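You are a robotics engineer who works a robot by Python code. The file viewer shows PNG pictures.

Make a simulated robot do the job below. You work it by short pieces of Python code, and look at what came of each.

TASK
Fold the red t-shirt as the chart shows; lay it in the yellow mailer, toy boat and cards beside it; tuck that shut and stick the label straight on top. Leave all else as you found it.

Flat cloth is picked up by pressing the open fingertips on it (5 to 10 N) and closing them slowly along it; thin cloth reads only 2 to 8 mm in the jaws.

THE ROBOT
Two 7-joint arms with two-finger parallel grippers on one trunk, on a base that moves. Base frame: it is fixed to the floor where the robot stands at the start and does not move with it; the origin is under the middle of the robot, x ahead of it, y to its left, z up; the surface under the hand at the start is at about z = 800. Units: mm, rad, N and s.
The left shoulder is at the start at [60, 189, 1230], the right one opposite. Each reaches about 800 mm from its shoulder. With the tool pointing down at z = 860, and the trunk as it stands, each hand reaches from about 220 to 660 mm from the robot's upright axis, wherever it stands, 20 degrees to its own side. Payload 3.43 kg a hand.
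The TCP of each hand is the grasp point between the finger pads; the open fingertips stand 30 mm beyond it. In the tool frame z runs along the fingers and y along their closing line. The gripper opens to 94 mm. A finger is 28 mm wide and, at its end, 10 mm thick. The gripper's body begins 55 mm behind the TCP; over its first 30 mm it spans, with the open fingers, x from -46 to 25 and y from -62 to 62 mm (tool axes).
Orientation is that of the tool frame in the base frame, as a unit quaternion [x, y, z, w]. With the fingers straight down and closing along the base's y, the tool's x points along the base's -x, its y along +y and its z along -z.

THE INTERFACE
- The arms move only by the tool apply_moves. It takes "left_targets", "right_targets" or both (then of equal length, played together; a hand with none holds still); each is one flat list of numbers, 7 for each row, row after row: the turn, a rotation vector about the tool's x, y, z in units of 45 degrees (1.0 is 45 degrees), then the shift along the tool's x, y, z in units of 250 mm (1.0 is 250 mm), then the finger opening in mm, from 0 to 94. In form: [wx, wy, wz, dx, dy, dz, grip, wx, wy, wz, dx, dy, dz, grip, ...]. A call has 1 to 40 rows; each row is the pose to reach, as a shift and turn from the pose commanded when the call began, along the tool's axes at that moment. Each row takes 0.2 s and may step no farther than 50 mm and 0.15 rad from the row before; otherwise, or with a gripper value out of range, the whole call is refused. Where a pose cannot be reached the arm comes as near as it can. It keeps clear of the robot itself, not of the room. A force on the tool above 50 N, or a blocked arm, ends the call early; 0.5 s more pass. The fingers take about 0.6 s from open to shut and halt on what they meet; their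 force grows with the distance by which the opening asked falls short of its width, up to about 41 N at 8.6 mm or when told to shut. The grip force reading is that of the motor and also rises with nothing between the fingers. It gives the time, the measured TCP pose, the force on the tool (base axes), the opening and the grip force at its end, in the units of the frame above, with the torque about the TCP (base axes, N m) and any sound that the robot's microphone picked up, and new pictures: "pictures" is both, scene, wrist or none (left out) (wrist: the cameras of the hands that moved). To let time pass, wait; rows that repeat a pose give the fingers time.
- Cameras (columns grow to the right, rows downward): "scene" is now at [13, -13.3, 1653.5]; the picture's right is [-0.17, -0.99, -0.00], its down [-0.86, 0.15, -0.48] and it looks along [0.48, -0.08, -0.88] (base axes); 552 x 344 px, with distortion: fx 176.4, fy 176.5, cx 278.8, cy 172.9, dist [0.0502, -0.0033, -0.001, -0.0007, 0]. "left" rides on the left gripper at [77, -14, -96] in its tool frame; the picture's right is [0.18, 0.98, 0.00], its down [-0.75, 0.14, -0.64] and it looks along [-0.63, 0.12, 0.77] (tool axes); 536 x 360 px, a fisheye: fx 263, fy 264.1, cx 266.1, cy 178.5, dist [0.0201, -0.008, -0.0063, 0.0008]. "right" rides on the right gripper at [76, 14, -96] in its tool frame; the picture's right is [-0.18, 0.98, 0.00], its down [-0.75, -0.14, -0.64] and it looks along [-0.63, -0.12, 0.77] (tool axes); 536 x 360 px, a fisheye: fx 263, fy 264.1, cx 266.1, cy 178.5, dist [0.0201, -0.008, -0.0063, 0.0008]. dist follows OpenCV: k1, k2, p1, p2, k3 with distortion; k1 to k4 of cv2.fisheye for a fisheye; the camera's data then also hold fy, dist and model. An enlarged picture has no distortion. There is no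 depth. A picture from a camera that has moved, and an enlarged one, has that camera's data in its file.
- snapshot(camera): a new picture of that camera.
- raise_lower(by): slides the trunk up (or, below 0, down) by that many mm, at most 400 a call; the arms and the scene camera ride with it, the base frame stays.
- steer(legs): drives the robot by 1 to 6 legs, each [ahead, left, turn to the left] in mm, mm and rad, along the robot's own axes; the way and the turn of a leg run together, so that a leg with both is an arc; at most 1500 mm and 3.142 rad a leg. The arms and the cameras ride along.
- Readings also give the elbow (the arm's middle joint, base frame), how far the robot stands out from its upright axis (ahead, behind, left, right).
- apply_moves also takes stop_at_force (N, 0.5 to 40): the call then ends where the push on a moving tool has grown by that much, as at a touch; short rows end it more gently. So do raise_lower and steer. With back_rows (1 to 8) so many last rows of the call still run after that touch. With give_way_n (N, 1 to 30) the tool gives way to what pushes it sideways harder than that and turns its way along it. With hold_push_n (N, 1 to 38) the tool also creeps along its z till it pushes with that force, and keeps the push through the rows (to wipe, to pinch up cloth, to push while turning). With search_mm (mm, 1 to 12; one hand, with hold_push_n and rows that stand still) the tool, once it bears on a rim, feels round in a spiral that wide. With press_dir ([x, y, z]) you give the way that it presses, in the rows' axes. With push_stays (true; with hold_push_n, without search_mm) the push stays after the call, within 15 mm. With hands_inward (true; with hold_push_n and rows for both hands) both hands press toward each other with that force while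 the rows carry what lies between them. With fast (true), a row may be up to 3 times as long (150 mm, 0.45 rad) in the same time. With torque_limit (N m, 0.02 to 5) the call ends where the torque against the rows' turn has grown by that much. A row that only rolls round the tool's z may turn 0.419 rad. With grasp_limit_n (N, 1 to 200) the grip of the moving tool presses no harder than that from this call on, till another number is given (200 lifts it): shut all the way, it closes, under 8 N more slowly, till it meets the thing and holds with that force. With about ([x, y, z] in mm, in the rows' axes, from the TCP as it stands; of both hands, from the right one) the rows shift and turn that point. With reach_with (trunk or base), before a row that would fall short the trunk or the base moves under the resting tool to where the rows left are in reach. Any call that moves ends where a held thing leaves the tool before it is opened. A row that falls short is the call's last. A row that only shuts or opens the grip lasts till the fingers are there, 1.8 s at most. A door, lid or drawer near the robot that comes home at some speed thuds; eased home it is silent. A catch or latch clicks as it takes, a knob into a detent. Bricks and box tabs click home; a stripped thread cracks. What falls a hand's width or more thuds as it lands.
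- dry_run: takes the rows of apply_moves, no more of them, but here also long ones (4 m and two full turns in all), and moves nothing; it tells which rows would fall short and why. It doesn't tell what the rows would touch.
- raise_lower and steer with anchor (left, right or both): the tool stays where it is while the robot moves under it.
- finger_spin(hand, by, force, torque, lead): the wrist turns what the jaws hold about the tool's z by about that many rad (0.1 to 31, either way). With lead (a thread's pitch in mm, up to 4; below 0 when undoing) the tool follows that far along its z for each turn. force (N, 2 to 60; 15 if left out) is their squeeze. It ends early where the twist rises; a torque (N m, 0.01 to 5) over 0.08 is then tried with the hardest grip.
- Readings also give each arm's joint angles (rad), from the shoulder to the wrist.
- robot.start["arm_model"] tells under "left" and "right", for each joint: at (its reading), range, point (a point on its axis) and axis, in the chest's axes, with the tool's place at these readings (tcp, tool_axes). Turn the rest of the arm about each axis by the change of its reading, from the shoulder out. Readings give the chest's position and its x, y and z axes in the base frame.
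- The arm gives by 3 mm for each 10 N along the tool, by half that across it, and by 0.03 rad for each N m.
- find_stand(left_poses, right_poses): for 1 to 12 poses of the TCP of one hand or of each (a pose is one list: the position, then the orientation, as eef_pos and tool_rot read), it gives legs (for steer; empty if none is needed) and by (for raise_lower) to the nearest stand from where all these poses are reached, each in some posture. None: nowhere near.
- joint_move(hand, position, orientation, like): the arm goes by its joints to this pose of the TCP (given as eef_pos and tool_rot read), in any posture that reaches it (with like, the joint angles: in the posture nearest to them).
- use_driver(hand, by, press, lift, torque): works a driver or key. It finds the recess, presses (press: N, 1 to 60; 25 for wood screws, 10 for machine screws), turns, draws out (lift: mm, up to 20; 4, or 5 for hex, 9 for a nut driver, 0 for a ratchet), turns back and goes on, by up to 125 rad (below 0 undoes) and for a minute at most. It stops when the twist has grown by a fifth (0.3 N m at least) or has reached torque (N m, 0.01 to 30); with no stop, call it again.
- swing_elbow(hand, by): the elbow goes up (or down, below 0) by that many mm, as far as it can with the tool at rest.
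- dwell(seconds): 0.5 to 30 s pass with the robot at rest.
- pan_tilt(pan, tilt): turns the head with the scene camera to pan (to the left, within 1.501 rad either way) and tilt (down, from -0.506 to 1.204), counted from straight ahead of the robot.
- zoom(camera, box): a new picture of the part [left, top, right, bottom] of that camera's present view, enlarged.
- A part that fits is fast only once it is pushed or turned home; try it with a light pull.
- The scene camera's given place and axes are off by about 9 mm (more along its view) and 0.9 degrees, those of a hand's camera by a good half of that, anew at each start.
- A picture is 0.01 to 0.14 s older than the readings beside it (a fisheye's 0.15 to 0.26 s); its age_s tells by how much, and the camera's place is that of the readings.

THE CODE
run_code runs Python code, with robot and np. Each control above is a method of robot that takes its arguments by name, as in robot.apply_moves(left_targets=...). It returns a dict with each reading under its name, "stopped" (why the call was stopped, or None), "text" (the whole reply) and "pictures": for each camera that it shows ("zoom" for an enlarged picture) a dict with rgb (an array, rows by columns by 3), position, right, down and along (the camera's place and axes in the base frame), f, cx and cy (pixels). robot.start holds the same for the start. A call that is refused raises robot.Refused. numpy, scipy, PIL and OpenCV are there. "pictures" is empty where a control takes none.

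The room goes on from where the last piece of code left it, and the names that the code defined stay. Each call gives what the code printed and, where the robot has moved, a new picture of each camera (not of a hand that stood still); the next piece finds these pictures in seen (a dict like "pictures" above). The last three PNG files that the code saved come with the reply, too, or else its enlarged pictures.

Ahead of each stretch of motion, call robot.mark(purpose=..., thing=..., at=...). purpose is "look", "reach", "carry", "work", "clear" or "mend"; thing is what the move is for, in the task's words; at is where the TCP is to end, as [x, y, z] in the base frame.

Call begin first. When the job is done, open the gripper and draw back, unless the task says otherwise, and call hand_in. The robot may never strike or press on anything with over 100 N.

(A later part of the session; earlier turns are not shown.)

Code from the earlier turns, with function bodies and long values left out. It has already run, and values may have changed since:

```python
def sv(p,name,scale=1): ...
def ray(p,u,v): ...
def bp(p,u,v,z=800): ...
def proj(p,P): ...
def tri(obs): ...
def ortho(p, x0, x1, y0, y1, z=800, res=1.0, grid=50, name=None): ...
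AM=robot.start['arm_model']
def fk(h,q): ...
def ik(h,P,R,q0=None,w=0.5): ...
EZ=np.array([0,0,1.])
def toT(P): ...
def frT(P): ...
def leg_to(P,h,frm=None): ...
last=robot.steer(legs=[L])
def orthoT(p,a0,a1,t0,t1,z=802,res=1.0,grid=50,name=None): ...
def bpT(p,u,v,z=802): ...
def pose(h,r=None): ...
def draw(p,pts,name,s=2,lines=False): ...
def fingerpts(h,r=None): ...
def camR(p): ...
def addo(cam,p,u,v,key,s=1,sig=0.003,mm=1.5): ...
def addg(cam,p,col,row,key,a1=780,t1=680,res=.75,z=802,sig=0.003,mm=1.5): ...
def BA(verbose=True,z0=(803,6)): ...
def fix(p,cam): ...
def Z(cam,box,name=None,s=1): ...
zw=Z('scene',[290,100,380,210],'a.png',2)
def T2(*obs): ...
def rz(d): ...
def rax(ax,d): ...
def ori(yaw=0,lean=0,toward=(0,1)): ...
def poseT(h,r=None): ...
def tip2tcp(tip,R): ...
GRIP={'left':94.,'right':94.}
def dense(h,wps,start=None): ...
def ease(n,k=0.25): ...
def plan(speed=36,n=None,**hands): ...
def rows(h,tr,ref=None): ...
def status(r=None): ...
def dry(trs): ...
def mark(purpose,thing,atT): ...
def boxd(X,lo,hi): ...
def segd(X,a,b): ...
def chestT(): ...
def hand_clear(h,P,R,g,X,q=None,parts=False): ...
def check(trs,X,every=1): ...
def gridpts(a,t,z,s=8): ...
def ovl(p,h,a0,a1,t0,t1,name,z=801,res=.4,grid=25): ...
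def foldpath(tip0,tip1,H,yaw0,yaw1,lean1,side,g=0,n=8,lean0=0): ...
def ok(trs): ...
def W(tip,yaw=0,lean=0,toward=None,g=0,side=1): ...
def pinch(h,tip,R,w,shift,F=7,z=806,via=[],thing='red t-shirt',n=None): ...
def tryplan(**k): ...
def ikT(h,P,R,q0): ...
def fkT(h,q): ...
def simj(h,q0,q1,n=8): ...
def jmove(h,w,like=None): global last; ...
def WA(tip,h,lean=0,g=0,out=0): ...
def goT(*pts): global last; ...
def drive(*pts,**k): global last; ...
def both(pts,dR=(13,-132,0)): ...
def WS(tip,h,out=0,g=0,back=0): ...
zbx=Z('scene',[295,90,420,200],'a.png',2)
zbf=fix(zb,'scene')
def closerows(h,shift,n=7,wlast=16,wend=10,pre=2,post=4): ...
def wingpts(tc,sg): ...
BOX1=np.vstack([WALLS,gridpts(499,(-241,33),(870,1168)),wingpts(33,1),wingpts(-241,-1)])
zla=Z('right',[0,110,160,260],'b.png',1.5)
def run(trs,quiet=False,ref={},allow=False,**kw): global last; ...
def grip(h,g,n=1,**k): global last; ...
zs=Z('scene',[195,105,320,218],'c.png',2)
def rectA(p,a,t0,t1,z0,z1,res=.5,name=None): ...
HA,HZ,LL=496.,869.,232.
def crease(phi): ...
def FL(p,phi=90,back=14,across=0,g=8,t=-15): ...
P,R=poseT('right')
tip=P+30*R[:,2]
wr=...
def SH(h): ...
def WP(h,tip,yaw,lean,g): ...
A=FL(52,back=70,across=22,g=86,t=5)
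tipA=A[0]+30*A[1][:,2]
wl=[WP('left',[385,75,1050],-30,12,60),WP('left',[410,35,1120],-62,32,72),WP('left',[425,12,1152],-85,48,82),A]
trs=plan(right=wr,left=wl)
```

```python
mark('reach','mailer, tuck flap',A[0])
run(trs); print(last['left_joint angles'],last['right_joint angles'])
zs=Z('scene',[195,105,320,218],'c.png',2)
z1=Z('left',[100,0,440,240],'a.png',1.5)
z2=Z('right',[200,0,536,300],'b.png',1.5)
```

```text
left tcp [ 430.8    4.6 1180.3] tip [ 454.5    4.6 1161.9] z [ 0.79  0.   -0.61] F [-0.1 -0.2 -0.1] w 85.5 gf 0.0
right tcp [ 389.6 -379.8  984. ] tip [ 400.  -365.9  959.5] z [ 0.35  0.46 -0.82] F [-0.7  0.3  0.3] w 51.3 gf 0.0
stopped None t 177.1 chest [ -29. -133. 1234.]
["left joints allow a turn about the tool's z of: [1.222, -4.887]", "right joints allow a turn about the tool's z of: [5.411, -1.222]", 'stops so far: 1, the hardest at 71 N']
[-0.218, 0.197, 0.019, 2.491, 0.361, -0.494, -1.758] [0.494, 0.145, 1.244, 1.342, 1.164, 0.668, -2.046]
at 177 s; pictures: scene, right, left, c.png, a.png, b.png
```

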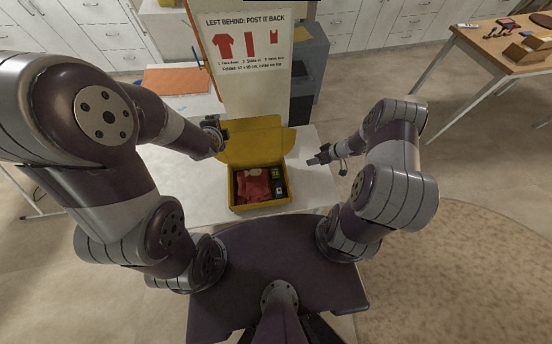

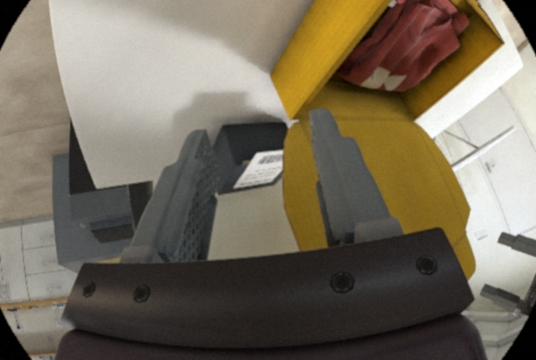

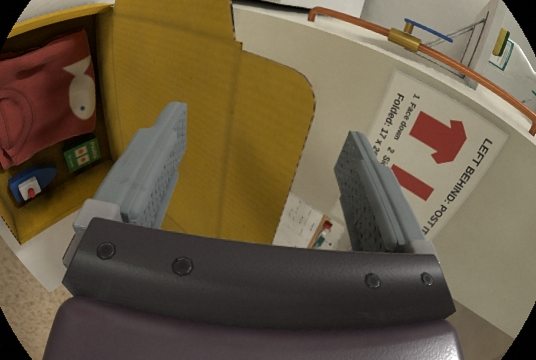

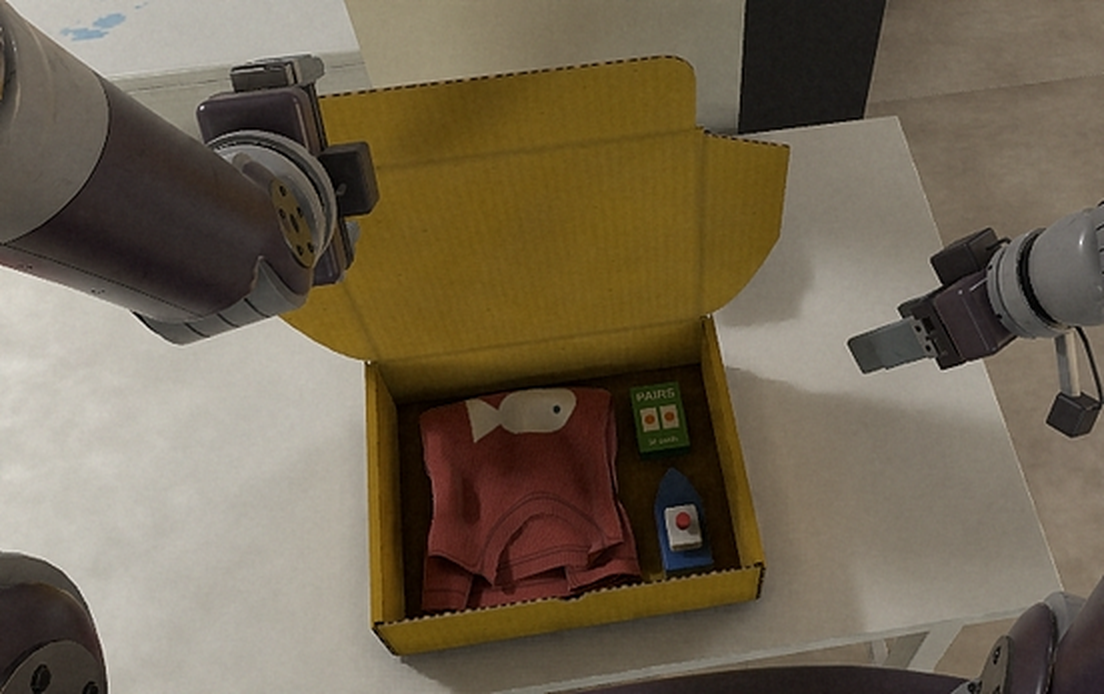

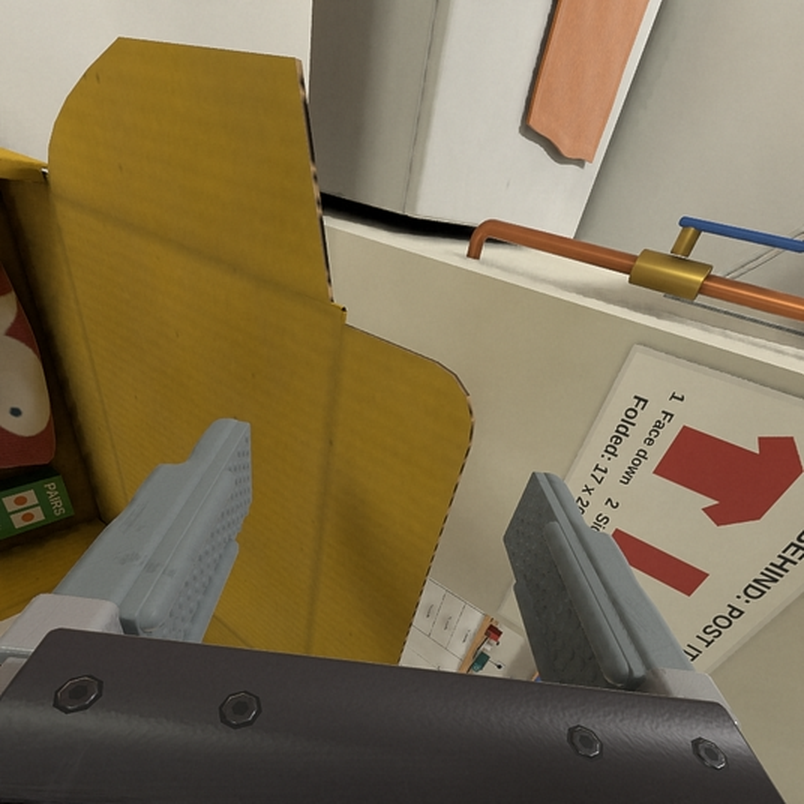

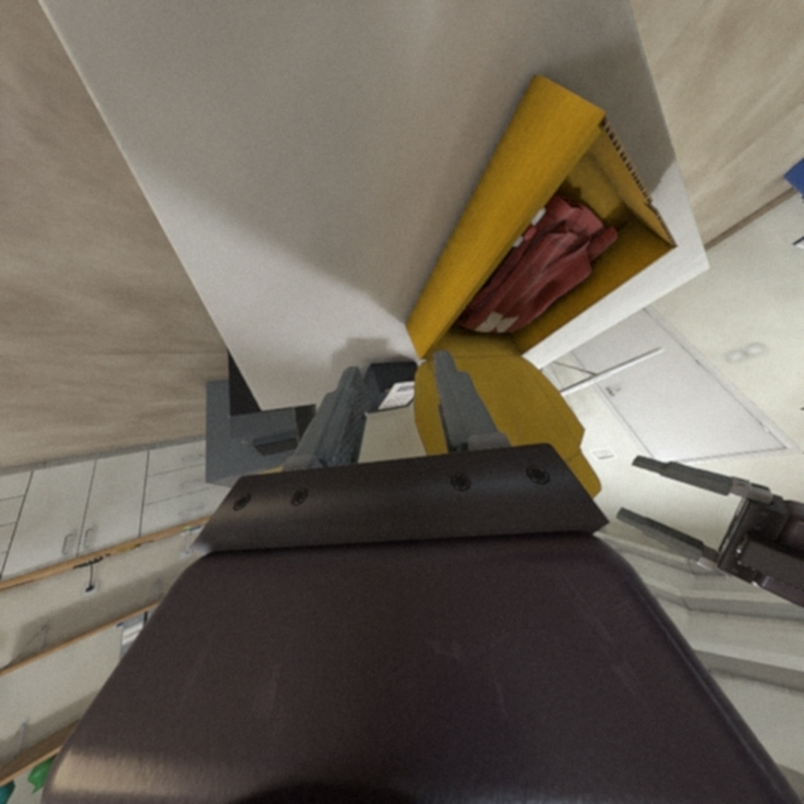

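```python
def bpt(p,u,v,t,s=1,ax=1):
    d=toT(ray(p,(u+.5)/s-.5,(v+.5)/s-.5)); o=toT(p['position']); return (o+d*(t-o[ax])/d[ax]).round(1)
print('crease R',T2((zs,702,128,2),(zbx,671,105,2),(zbf,627,103,2)))
print('wingtip R',T2((zs,790,146,2),(zbx,736,128,2),(zbf,706,106,2)))
print('crease L',T2((z1,345,308,1.5),(zw,546,156,2),(zbf,262,217,2)),bpt(z1,345,308,37,1.5))
print('wingtip L',T2((z1,298,58,1.5),(zw,444,199,2),(zbf,182,273,2)))
print('wing mid L',T2((z1,119,38,1.5),(zw,420,290,2),(zbf,228,352,2)))
print('hinge L',T2((z1,47,176,1.5),(zs,367,360,2)),'hinge R',T2((z2,420,362,1.5),(zs,708,317,2)))
print('flap top',bpt(z1,473,418,496,1.5,0),bpt(z1,402,660,496,1.5,0),bpt(z1,312,630,496,1.5,0))
```

```text
crease R (array([ 500., -236., 1097.]), [1.3, 1.7, 0.7])
wingtip R (array([ 500., -300., 1069.]), [0.7, 1.1, 0.8])
crease L (array([ 501.,   36., 1094.]), [1.0, 1.2, 0.8]) [ 499.7   37.  1095.2]
wingtip L (array([ 497.,  101., 1068.]), [1.5, 1.5, 0.9])
wing mid L (array([492., 101., 971.]), [1.6, 2.9, 1.4])
hinge L (array([488.,  45., 879.]), [0.0, 0.0]) hinge R (array([ 499., -247.,  870.]), [4.8, 4.8])
flap top [ 496.    20.5 1163.5] [ 496.  -120.5 1168.1] [ 496.  -156.1 1100.3]
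at 177 s; pictures: none, as the robot has not moved
```

```python
HA,HZ,LL=499.,866.,230.
mark('work','mailer, tuck flap',FL(54,t=0)[0])
run(ok(plan(n=5,left=[FL(52,back=16,across=22,g=86,t=0)])),quiet=True)
run(ok(plan(n=7,left=[FL(54,back=13,across=0,g=13,t=0)])),grasp_limit_n=6)
zs=Z('scene',[195,105,320,218],'c.png',2)
z1=Z('left',[100,0,440,240],'a.png',1.5)
```

```text
left tcp [ 4.6370e+02 -4.0000e-01  1.1316e+03] tip [ 4.8850e+02 -4.0000e-01  1.1148e+03] z [ 0.83 -0.   -0.56] F [-0.8 -0.1 21.9] w 88.5 gf 9.3
right tcp [ 387.8 -379.9  984.8] tip [ 398.2 -366.1  960.3] z [ 0.35  0.46 -0.82] F [-0.7  0.3  0.2] w 51.3 gf 0.0
stopped None t 181.6 chest [ -31. -133. 1231.]
["left joints allow a turn about the tool's z of: [1.222, -4.712]", 'stops so far: 1, the hardest at 71 N']
at 182 s; pictures: scene, left, c.png, a.png
```

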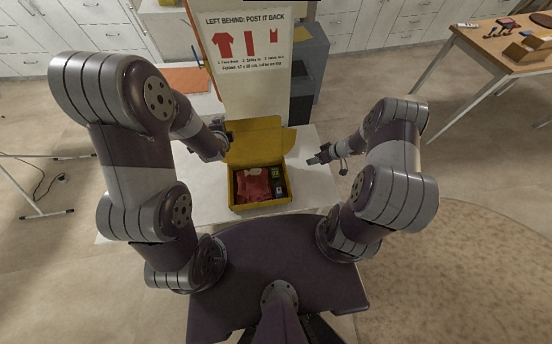

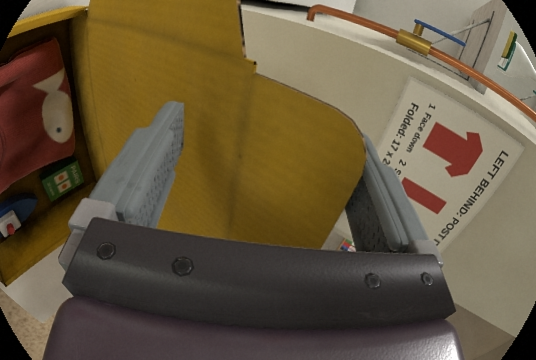

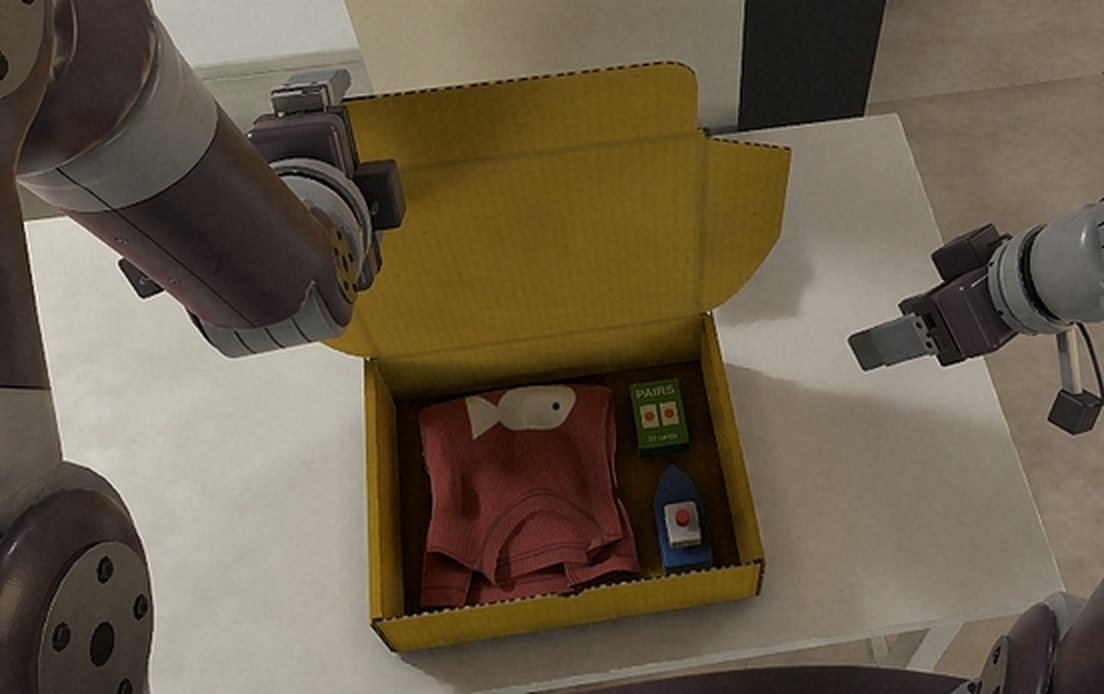

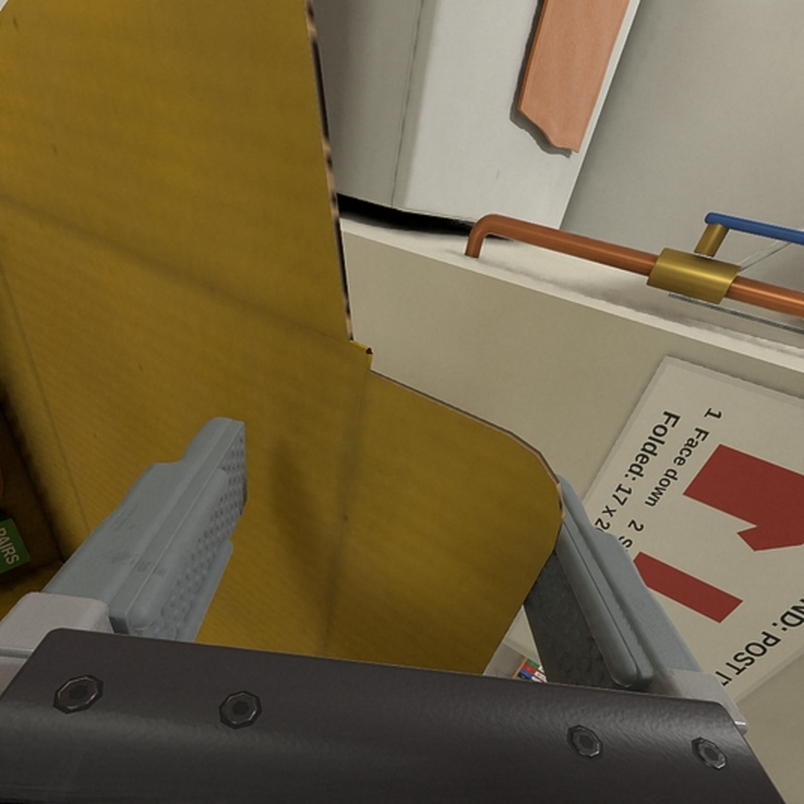

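```python
def zt(p): return np.array([np.sin(np.radians(p)),0,-np.cos(np.radians(p))])
def et(p): return np.array([np.cos(np.radians(p)),0,np.sin(np.radians(p))])
def FK_(beta,p,d,phi=90,clr=2,w=None,t=0,extra=2):
    C=crease(phi)+[0,t,0]; b=np.radians(beta-(phi-90))
    E=C+67*np.array([-np.sin(b),0,np.cos(b)]); U=E+d*zt(p)+clr*et(p)
    dl=np.radians(p-np.degrees(b))
    if w is None:
        w=d*np.tan(dl)+2/np.cos(dl)+clr
        if (U-w*et(p))[2]<C[2] and phi==90: w=(U[0]-(HA-2))/et(p)[0]
        w+=extra
    return WA(U-w/2*et(p),'left',-p,w)
cmd=FL(54,back=13,across=0,t=0)
A=FK_(0,54,20,clr=7,w=88); B=FK_(0,54,48,clr=6,w=86)
print([ (x[0]+30*x[1][:,2]).round(1) for x in(A,B)])
GRIP['left']=88
mark('mend','mailer, tuck flap',B[0])
mid=((A[0]+B[0])/2,A[1],87)
run({'left':[A,A,mid,B]},ref={'left':cmd[:2]},grasp_limit_n=200)
z1=Z('left',[100,0,440,240],'a.png',1.5)
for b in(0,5,10,15,20,30,40,45): x=FK_(b,54,48); print(b,(x[0]+30*x[1][:,2]).round(1),round(x[2],1))
```

```text
[array([ 493.4,    0. , 1121.3]), array([ 516.1,    0. , 1104.9])]
left tcp [ 491.7    0.  1123. ] tip [5.1590e+02 1.0000e-01 1.1052e+03] z [ 0.81  0.   -0.59] F [ 0.1 -0.1 -0.4] w 85.9 gf 0.1
right tcp [ 389.7 -379.6  984.6] tip [ 400.  -365.7  960.1] z [ 0.34  0.46 -0.82] F [-0.8 -0.   0.2] w 51.3 gf 0.0
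stopped None t 183.3 chest [ -28. -133. 1230.]
["left joints allow a turn about the tool's z of: [1.222, -4.712]", 'stops so far: 1, the hardest at 71 N']
0 [ 517.4    0.  1106.7] 73.5
5 [ 514.5    0.  1110.4] 63.5
10 [ 511.6    0.  1113.7] 53.7
15 [ 508.3    0.  1115.7] 45.4
20 [ 504.7    0.  1116.7] 38.8
30 [ 497.4    0.  1116.3] 27.6
40 [ 490.6    0.  1113.4] 18.0
45 [ 487.6    0.  1111.3] 13.6
at 183 s; pictures: scene, left, a.png
```

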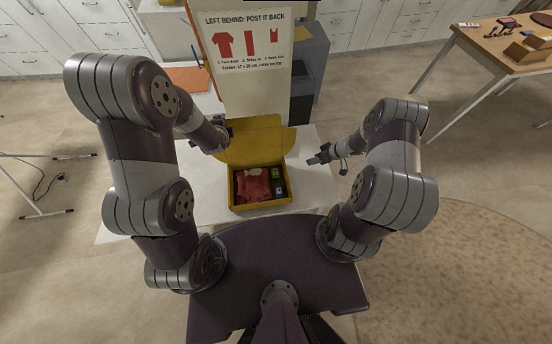

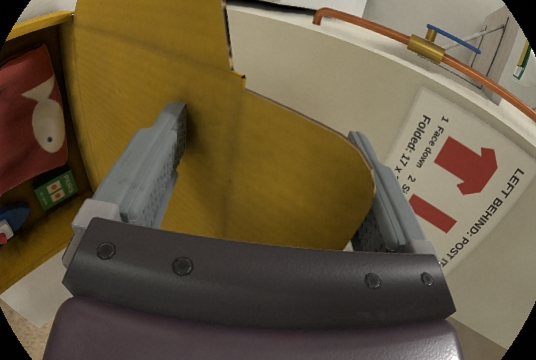

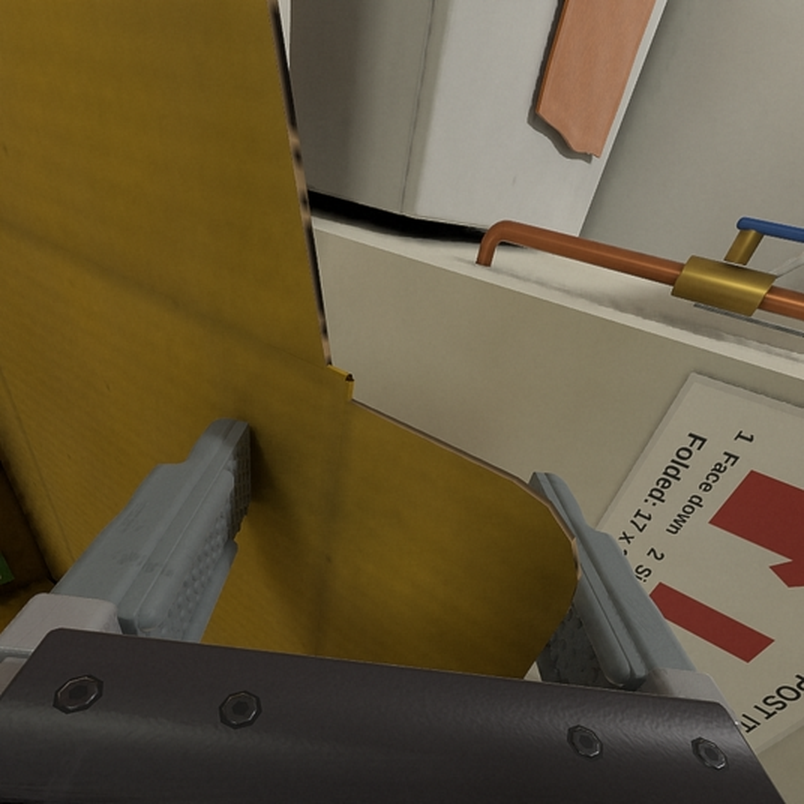

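```python
tr=[FK_(0,54,48,clr=5,w=81)]+[FK_(b,54,48,clr=c) for b,c in[(0,4),(2,4),(4,3.5),(6,3),(8,3),(10.5,3),(13,3),(16,2.5),(19,2),(23,2),(27,2),(31,2),(36,2),(41,2),(45,2)]]
print([round(x[2],1) for x in tr])
mark('work','mailer, tuck flap',tr[-1][0])
run(ok({'left':tr}),stop_at_force=10,allow=True)
z1=Z('left',[100,0,440,240],'a.png',1.5)
zs=Z('scene',[195,105,320,218],'c.png',2)
```

```text
[81, np.float64(75.5), np.float64(71.5), np.float64(67.0), np.float64(62.6), np.float64(58.6), np.float64(53.7), np.float64(49.4), np.float64(44.5), np.float64(40.1), np.float64(35.2), np.float64(30.7), np.float64(26.5), np.float64(21.7), np.float64(17.1), np.float64(13.6)]
left tcp [ 462.8    0.  1130.6] tip [4.871e+02 1.000e-01 1.113e+03] z [ 0.81  0.   -0.59] F [-1.3  0.4  6.7] w 14.4 gf 3.0
right tcp [ 389.  -379.8  984.2] tip [ 399.3 -365.9  959.7] z [ 0.35  0.46 -0.82] F [-0.6  0.1  0.2] w 51.3 gf 0.0
stopped None t 186.9 chest [ -30. -133. 1231.]
["left joints allow a turn about the tool's z of: [1.222, -4.712]", 'stops so far: 1, the hardest at 71 N']
at 187 s; pictures: scene, left, a.png, c.png
```

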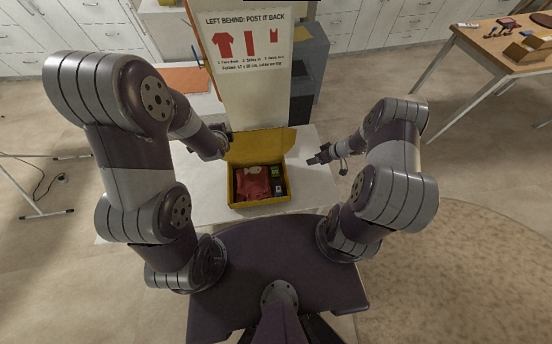

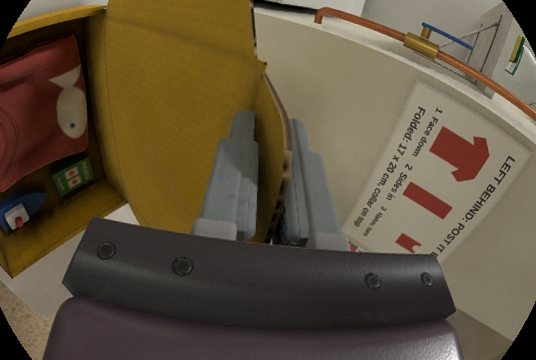

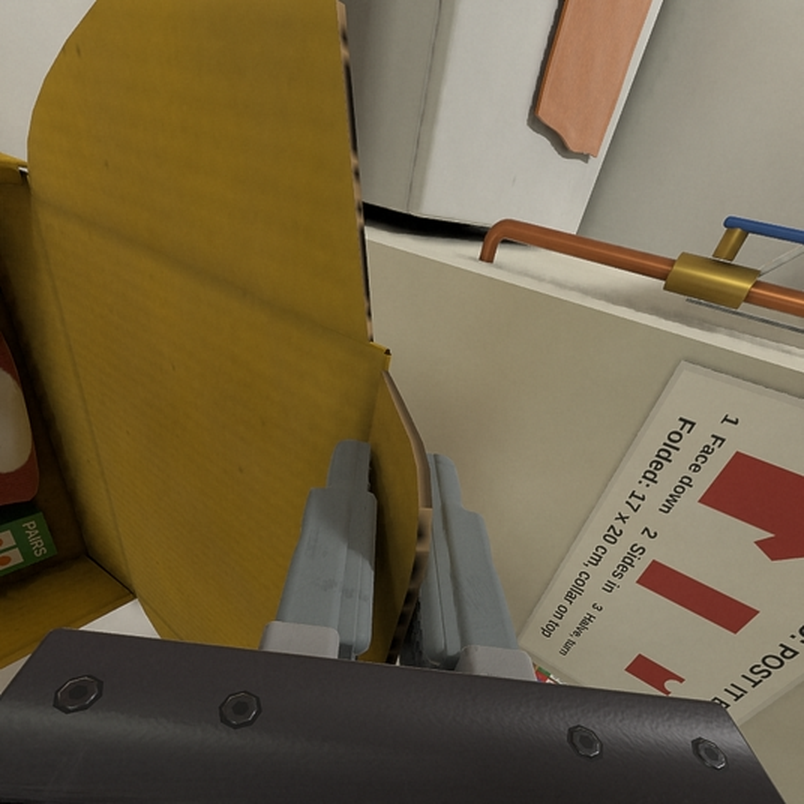

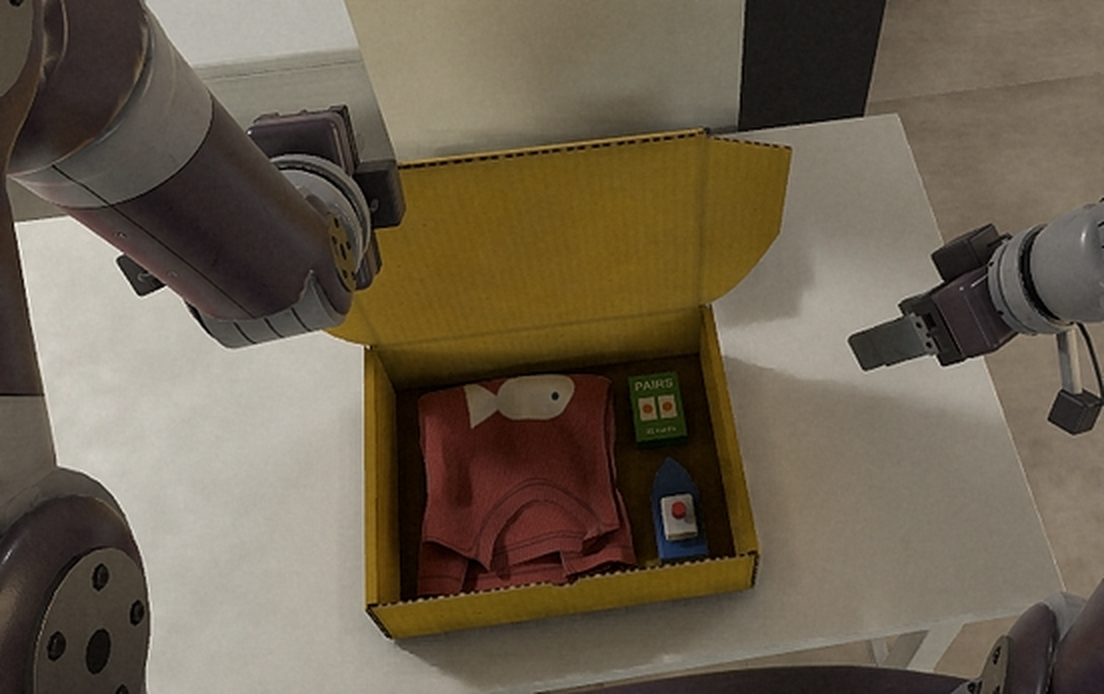

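```python
print(last['left_moment'],toT(last['left_moment']))
def FC(p,ca,cz,back=20,off=2,w=10,t=0): return WA(np.array([ca,t,cz])-back*zt(p)+off*et(p),'left',-p,w)
P,R=poseT('left'); tip=P+30*R[:,2]; C0=np.array([499,0,1096.]); print((C0-tip)@zt(54),(tip-C0)@et(54))
tr=[]
for s in ease(16):
    p=54+(110-54)*s; ca=499+41*s; cz=866+np.sqrt(230**2-(ca-508)**2)
    tr.append(FC(p,ca,cz,back=20,off=6.5-3*s,w=14 if s<.3 else 10))
ok({'left':tr})
mark('work','mailer, tuck flap',tr[-1][0])
run({'left':tr},hold_push_n=5,press_dir=[float(x) for x in R.T@np.array([0,0,-1.])]); print(toT(last['left_moment']),last['left_joint angles'])
z1=Z('left',[100,0,440,240],'a.png',1.5)
zs=Z('scene',[195,105,320,218],'c.png',2)
z2=Z('right',[230,60,536,330],'b.png',1.5)
```

```text
[-0.01, 0.14, -0.04] [ 0.02287287  0.13848044 -0.04      ]
19.60019402563718 6.736711287019231
left tcp [ 4.8360e+02 -7.0000e-01  1.0914e+03] tip [ 5.1180e+02 -8.0000e-01  1.1017e+03] z [ 0.94 -0.    0.34] F [-1.  -1.1  1.5] w 10.3 gf 2.2
right tcp [ 389.4 -380.1  983.9] tip [ 399.7 -366.2  959.4] z [ 0.35  0.46 -0.82] F [-0.8 -0.   0.1] w 51.3 gf 0.1
stopped None t 190.6 chest [ -29. -133. 1230.]
["left joints allow a turn about the tool's z of: [1.396, -4.538]", 'stops so far: 1, the hardest at 71 N']
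[-0.07738972 -0.02260156 -0.03      ] [-0.215, 0.744, 0.948, 1.557, 0.216, -2.025, -1.545]
at 191 s; pictures: scene, left, a.png, c.png, b.png
```

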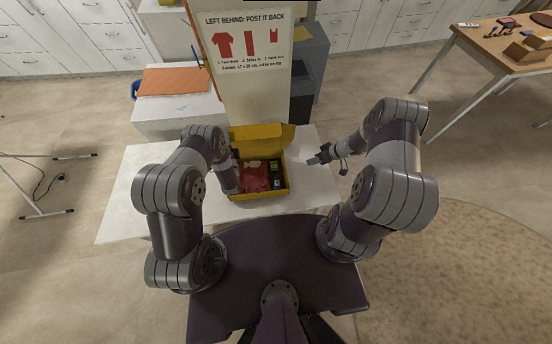

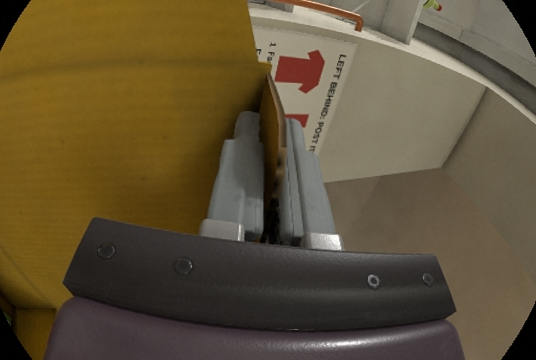

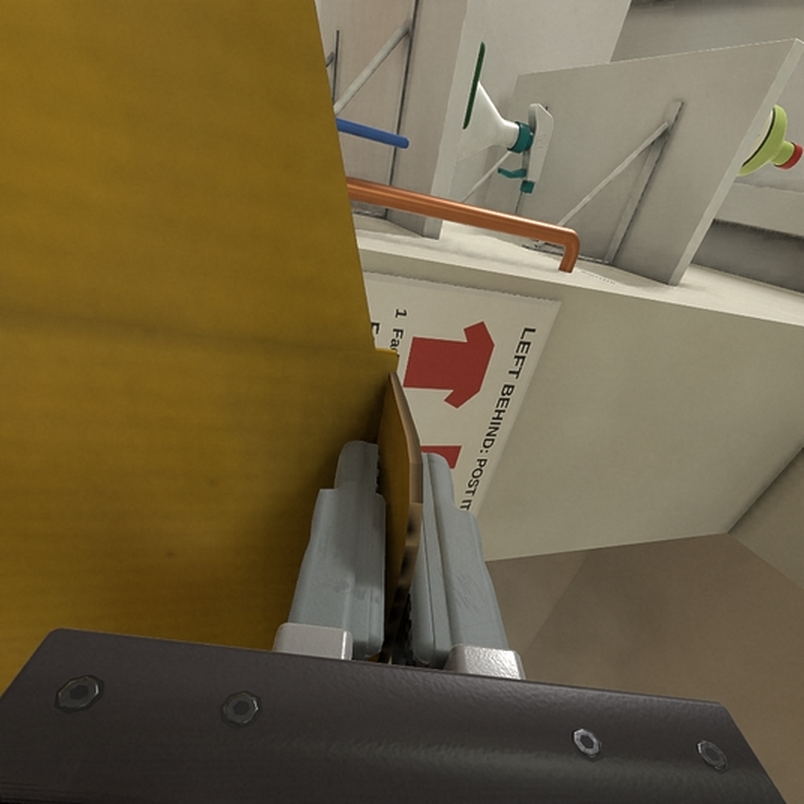

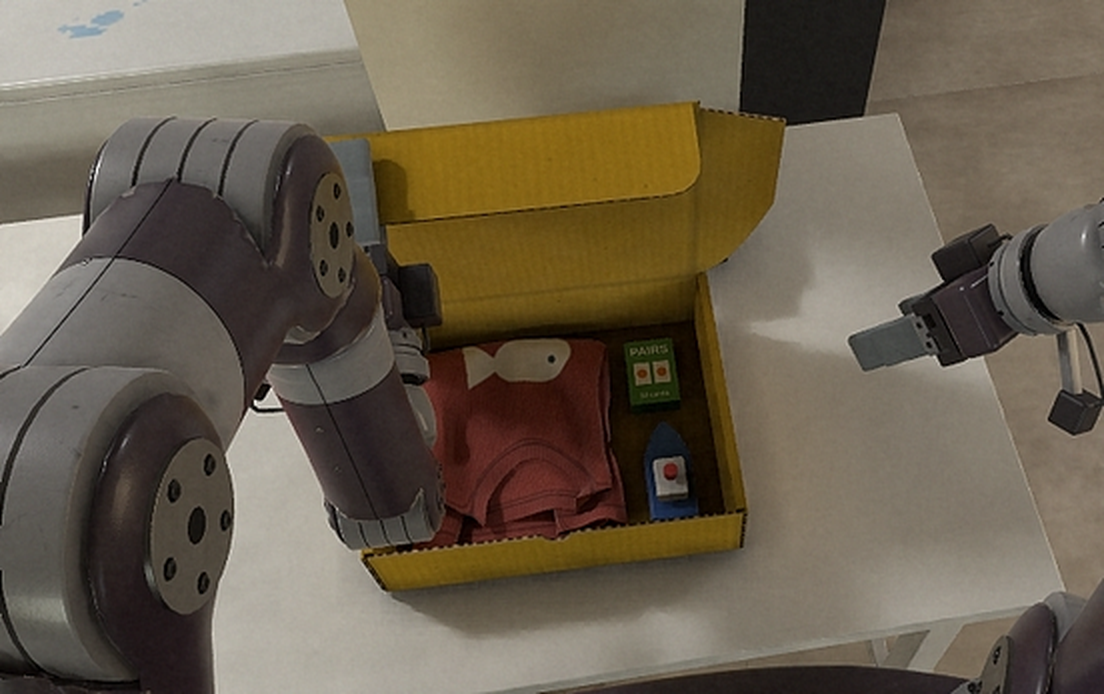

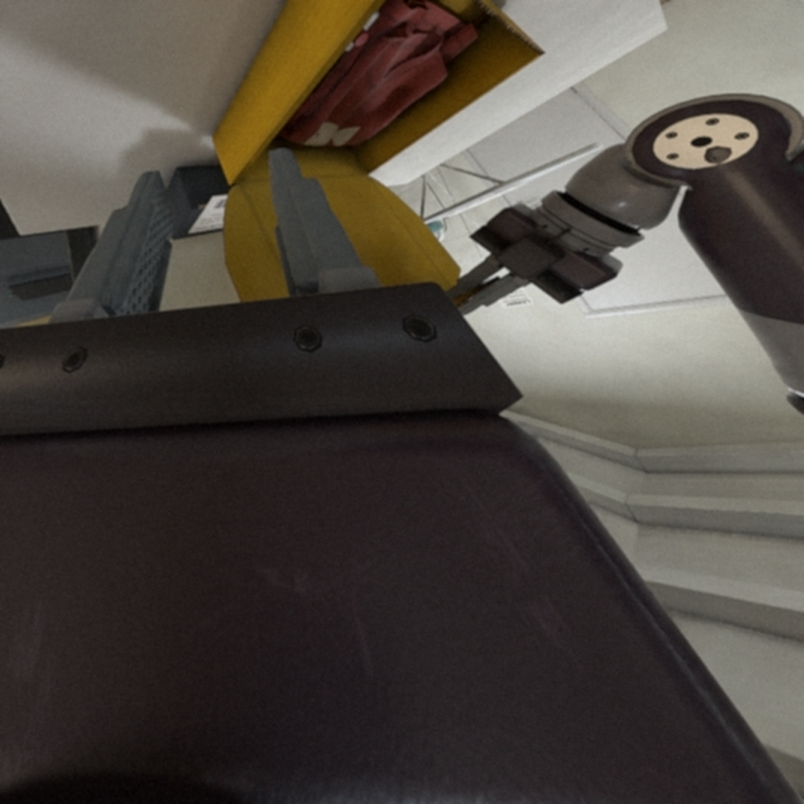

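```python
P,R=poseT('left'); e=et(110)
tr=[(P+e*(g-10)/2,R,g) for g in(18,28,38,48,56)]
mark('clear','mailer, tuck flap',tr[-1][0])
run(ok({'left':tr})); print(toT(last['left_moment']))
z1=Z('left',[100,0,440,240],'a.png',1.5)
zs=Z('scene',[195,105,320,218],'c.png',2)
z2=Z('right',[200,60,330,210],'b.png',1.5)
```

```text
left tcp [4.7650e+02 3.0000e-01 1.1122e+03] tip [5.0470e+02 2.0000e-01 1.1224e+03] z [ 0.94 -0.    0.34] F [ 0.4  0.  -0.4] w 55.5 gf 0.1
right tcp [ 389.5 -379.8  984. ] tip [ 399.8 -366.   959.5] z [ 0.35  0.46 -0.82] F [-0.4 -0.1  0.2] w 51.3 gf 0.1
stopped None t 192.2 chest [ -28. -133. 1227.]
["left joints allow a turn about the tool's z of: [1.396, -4.538]", 'stops so far: 1, the hardest at 71 N']
[-0.03026959 -0.12642686 -0.08      ]
at 192 s; pictures: scene, left, a.png, c.png, b.png
```

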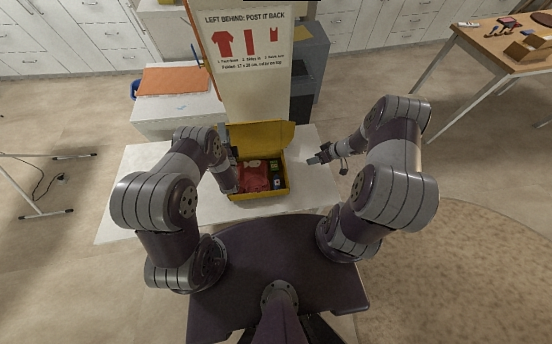

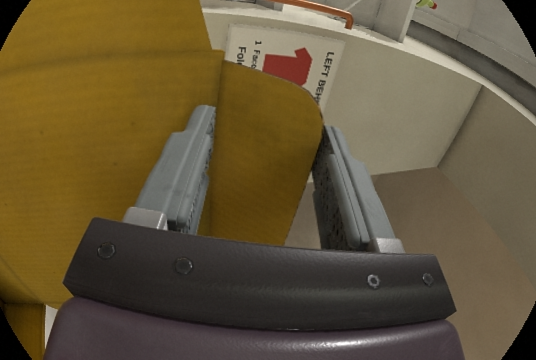

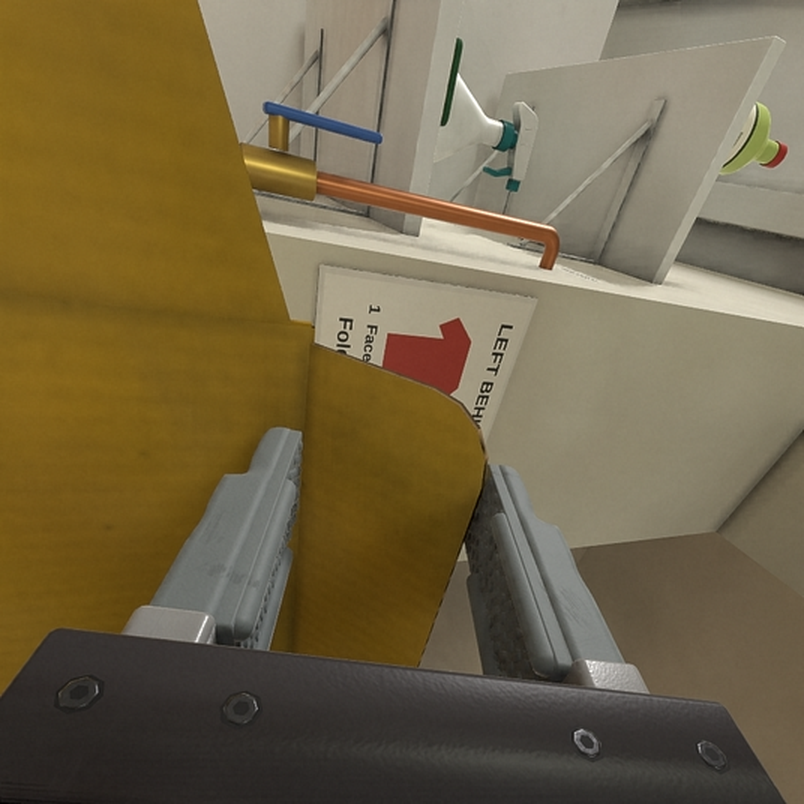

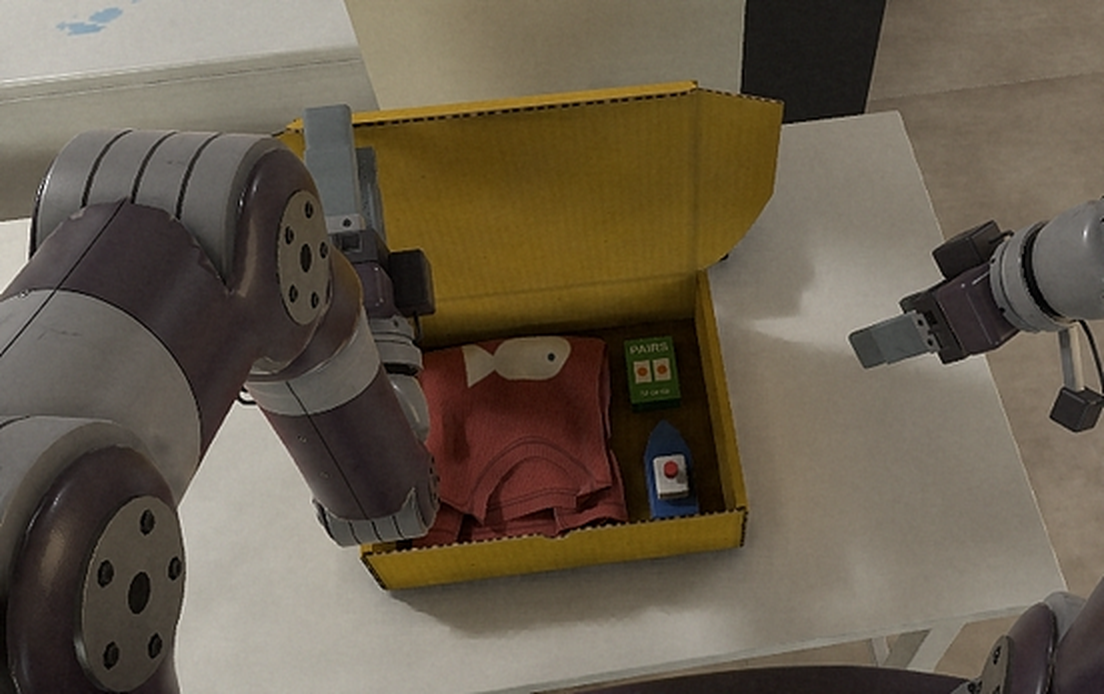

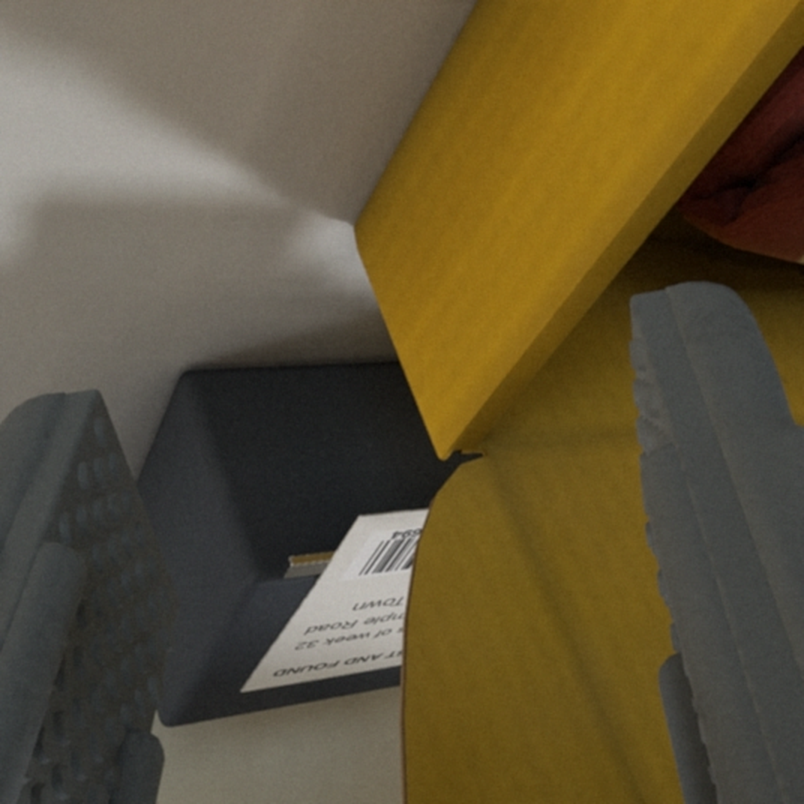

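```python
print('crease L',bpt(z1,313,324,37,1.5),'flap side',bpt(z1,316,345,34,1.5),bpt(z1,425,385,34,1.5),'tip',bpt(z1,484,470,12,1.5))
print('hinge R',T2((z2,447,458,1.5),(zs,704,272,2)), bpT(z2,355/1.5,229/1.5,799).round(0))
print('FR top',bpT(zs,748/2,510/2,870).round(0),'FL top',bpT(zs,360/2,552/2,870).round(0),'BR top',bpT(zs,705/2,272/2,870).round(0),'FRb',bpT(zs,742/2,546/2,799).round(0),'FLb',bpT(zs,386/2,590/2,799).round(0))
print('label far right',T2((z2,241,692,1.5),(zla,333,444,1.5)))
print('block top far right',T2((z2,163,726,1.5),(zla,164,386,1.5)),'bottom front right',T2((z2,183,372,1.5),(zla,711,258,1.5)))
print('peel bar',T2((z2,287,557,1.5),(zla,679,440,1.5)))
for z in(862,866,870): print(z,bpT(z2,358/1.5,516/1.5,z).round(0))
print('flap tip R',bpt(zs,693,92,-231,2),'crease R',bpt(zs,695,82,-236,2),'wing tip',bpt(zs,784,101,-300,2))
```

```text
crease L [ 539.5   37.  1101.2] flap side [ 530.1   34.  1100.3] [ 504.9   34.  1124.6] tip [ 497.1   12.  1147.5]
hinge R (array([ 541., -250.,  870.]), [3.9, 3.9]) [ 542. -254.  799.]
FR top [ 307. -246.  870.] FL top [317.  53. 870.] BR top [ 536. -249.  870.] FRb [ 305. -245.  799.] FLb [311.  50. 799.]
label far right (array([ 686., -263.,  872.]), [0.3, 0.3])
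block top far right (array([ 710., -284.,  871.]), [0.5, 0.5]) bottom front right (array([ 606., -286.,  799.]), [0.5, 0.5])
peel bar (array([ 595., -278.,  869.]), [0.3, 0.3])
862 [ 588. -256.  862.]
866 [ 581. -260.  866.]
870 [ 573. -265.  870.]
flap tip R [ 507.3 -231.  1115. ] crease R [ 529.1 -236.  1102. ] wing tip [ 527.1 -300.  1076.5]
at 192 s; pictures: none, as the robot has not moved
```

```python
CW={'left':np.array([544,42,1025.]),'right':np.array([535,-236,1025.])}
def toolR(h,delta,inc):
    sg=1 if h=='left' else -1; dl=np.radians(delta); i=np.radians(inc)
    d=np.array([np.sin(dl),-sg*np.cos(dl),0]); e=np.array([np.cos(dl),sg*np.sin(dl),0])
    z=np.cos(i)*d-np.sin(i)*EZ; x=-(np.sin(i)*d+np.cos(i)*EZ)
    return np.stack([x,np.cross(z,x),z],1),d,e,sg
def WF(h,psi,delta,dep,clr=3,w=None,inc=35,C=None,extra=2):
    R,d,e,sg=toolR(h,delta,inc); C=CW[h] if C is None else C; ps=np.radians(psi)
    E=C+63*np.array([-np.sin(ps),sg*np.cos(ps),0]); U=E+dep*d+clr*e
    if w is None:
        dl=np.radians(delta-psi); w=(dep+14*np.sin(np.radians(inc)))*np.tan(dl)+2/np.cos(dl)+clr+extra
    return (tip2tcp(U-w/2*e,R),R,float(w))
P,R=poseT('left')
for inc in(35,45):
    seq={h:[WF(h,0,35,-30,14,64,inc),WF(h,0,35,40,14,64,inc),WF(h,27,35,40,inc=inc),WF(h,72,80,40,inc=inc)] for h in CW}
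    pre=[(P-45*R[:,2],R,60),WA([440,90,1105],'left',-85,64,out=20)]
    tryplan(left=pre+seq['left'],speed=45); tryplan(right=seq['right'],speed=45)
    for h in CW:
        q=np.array(last[h+'_joint angles'])
        for w in seq[h]: q,e1,e2=ikT(h,w[0],w[1],q); print(h,q.round(2),round(e1),round(e2,2))
```

```text
35 every row is in reach
19 right hand would fall short: row 19 (row 19: joint 3, 5 at its end (1 is at the shoulder); short by 4.0 mm and 0.052 rad; another posture of the arm reaches the last pose; with reach_with the robot looks for a place from which the rows are in reach)
left [ 0.53  0.71  0.48  1.41 -1.86 -1.02  0.65] 0 0.0
left [ 0.37  0.74  0.46  1.36 -1.76 -0.94  0.71] 0 0.0
left [ 0.39  0.69  0.5   1.42 -1.74 -0.95  0.65] 0 0.0
left [ 0.08  0.37  0.73  1.83 -0.32 -0.75  0.08] 0 0.0
right [ 0.4   0.31  1.13  1.1   1.35  0.96 -2.41] 0 0.0
right [ 0.23  0.39  1.08  1.02  1.44  0.87 -2.33] 0 0.0
right [ 0.24  0.33  1.13  1.07  1.46  0.88 -2.37] 0 0.0
right [-0.1  -0.24  1.66  1.16  2.86  0.39 -2.93] 3 0.05
35 every row is in reach
18 every row is in reach
left [ 0.47  0.66  0.43  1.45 -2.   -0.88  0.81] 0 0.0
left [ 0.31  0.71  0.4   1.39 -1.94 -0.81  0.91] 0 0.0
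left [ 0.33  0.66  0.44  1.45 -1.91 -0.8   0.85] 0 0.0
left [ 0.06  0.19  0.91  1.61 -0.47 -0.38  0.27] 0 0.0
right [ 0.33  0.26  1.08  1.13  1.18  0.83 -2.2 ] 0 0.0
right [ 0.17  0.37  1.01  1.05  1.22  0.75 -2.08] 0 0.0
right [ 0.18  0.3   1.06  1.1   1.24  0.75 -2.13] 0 0.0
right [-0.14 -0.26  1.66  1.04  2.86  0.08 -2.88] 0 0.0
at 192 s; pictures: scene
```

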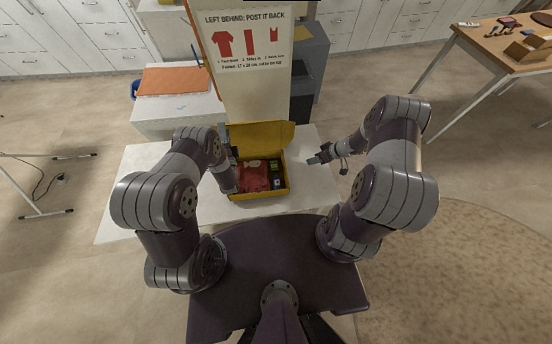

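```python
status()
print(CW)
```

```text
left tcp [4.7650e+02 3.0000e-01 1.1122e+03] tip [5.0470e+02 2.0000e-01 1.1224e+03] z [ 0.94 -0.    0.34] F [ 0.4  0.  -0.4] w 55.5 gf 0.1
right tcp [ 389.5 -379.8  984. ] tip [ 399.8 -366.   959.5] z [ 0.35  0.46 -0.82] F [-0.4 -0.1  0.2] w 51.3 gf 0.1
stopped None t 192.2 chest [ -28. -133. 1227.]
["left joints allow a turn about the tool's z of: [1.396, -4.538]", 'stops so far: 1, the hardest at 71 N']
{'left': array([ 544.,   42., 1025.]), 'right': array([ 535., -236., 1025.])}
at 192 s; pictures: none, as the robot has not moved
```

```python
from PIL import Image
zs=Z('scene',[180,40,380,220],'zs.png',4) if True else None
pl=robot.snapshot(camera='left'); pr=robot.snapshot(camera='right')
Image.fromarray(pl['pictures']['left']['rgb']).resize((1072,720)).save('pl.png')
Image.fromarray(pr['pictures']['right']['rgb']).resize((1072,720)).save('pr.png')
```

```text
at 192 s; pictures: pl.png, pr.png
```

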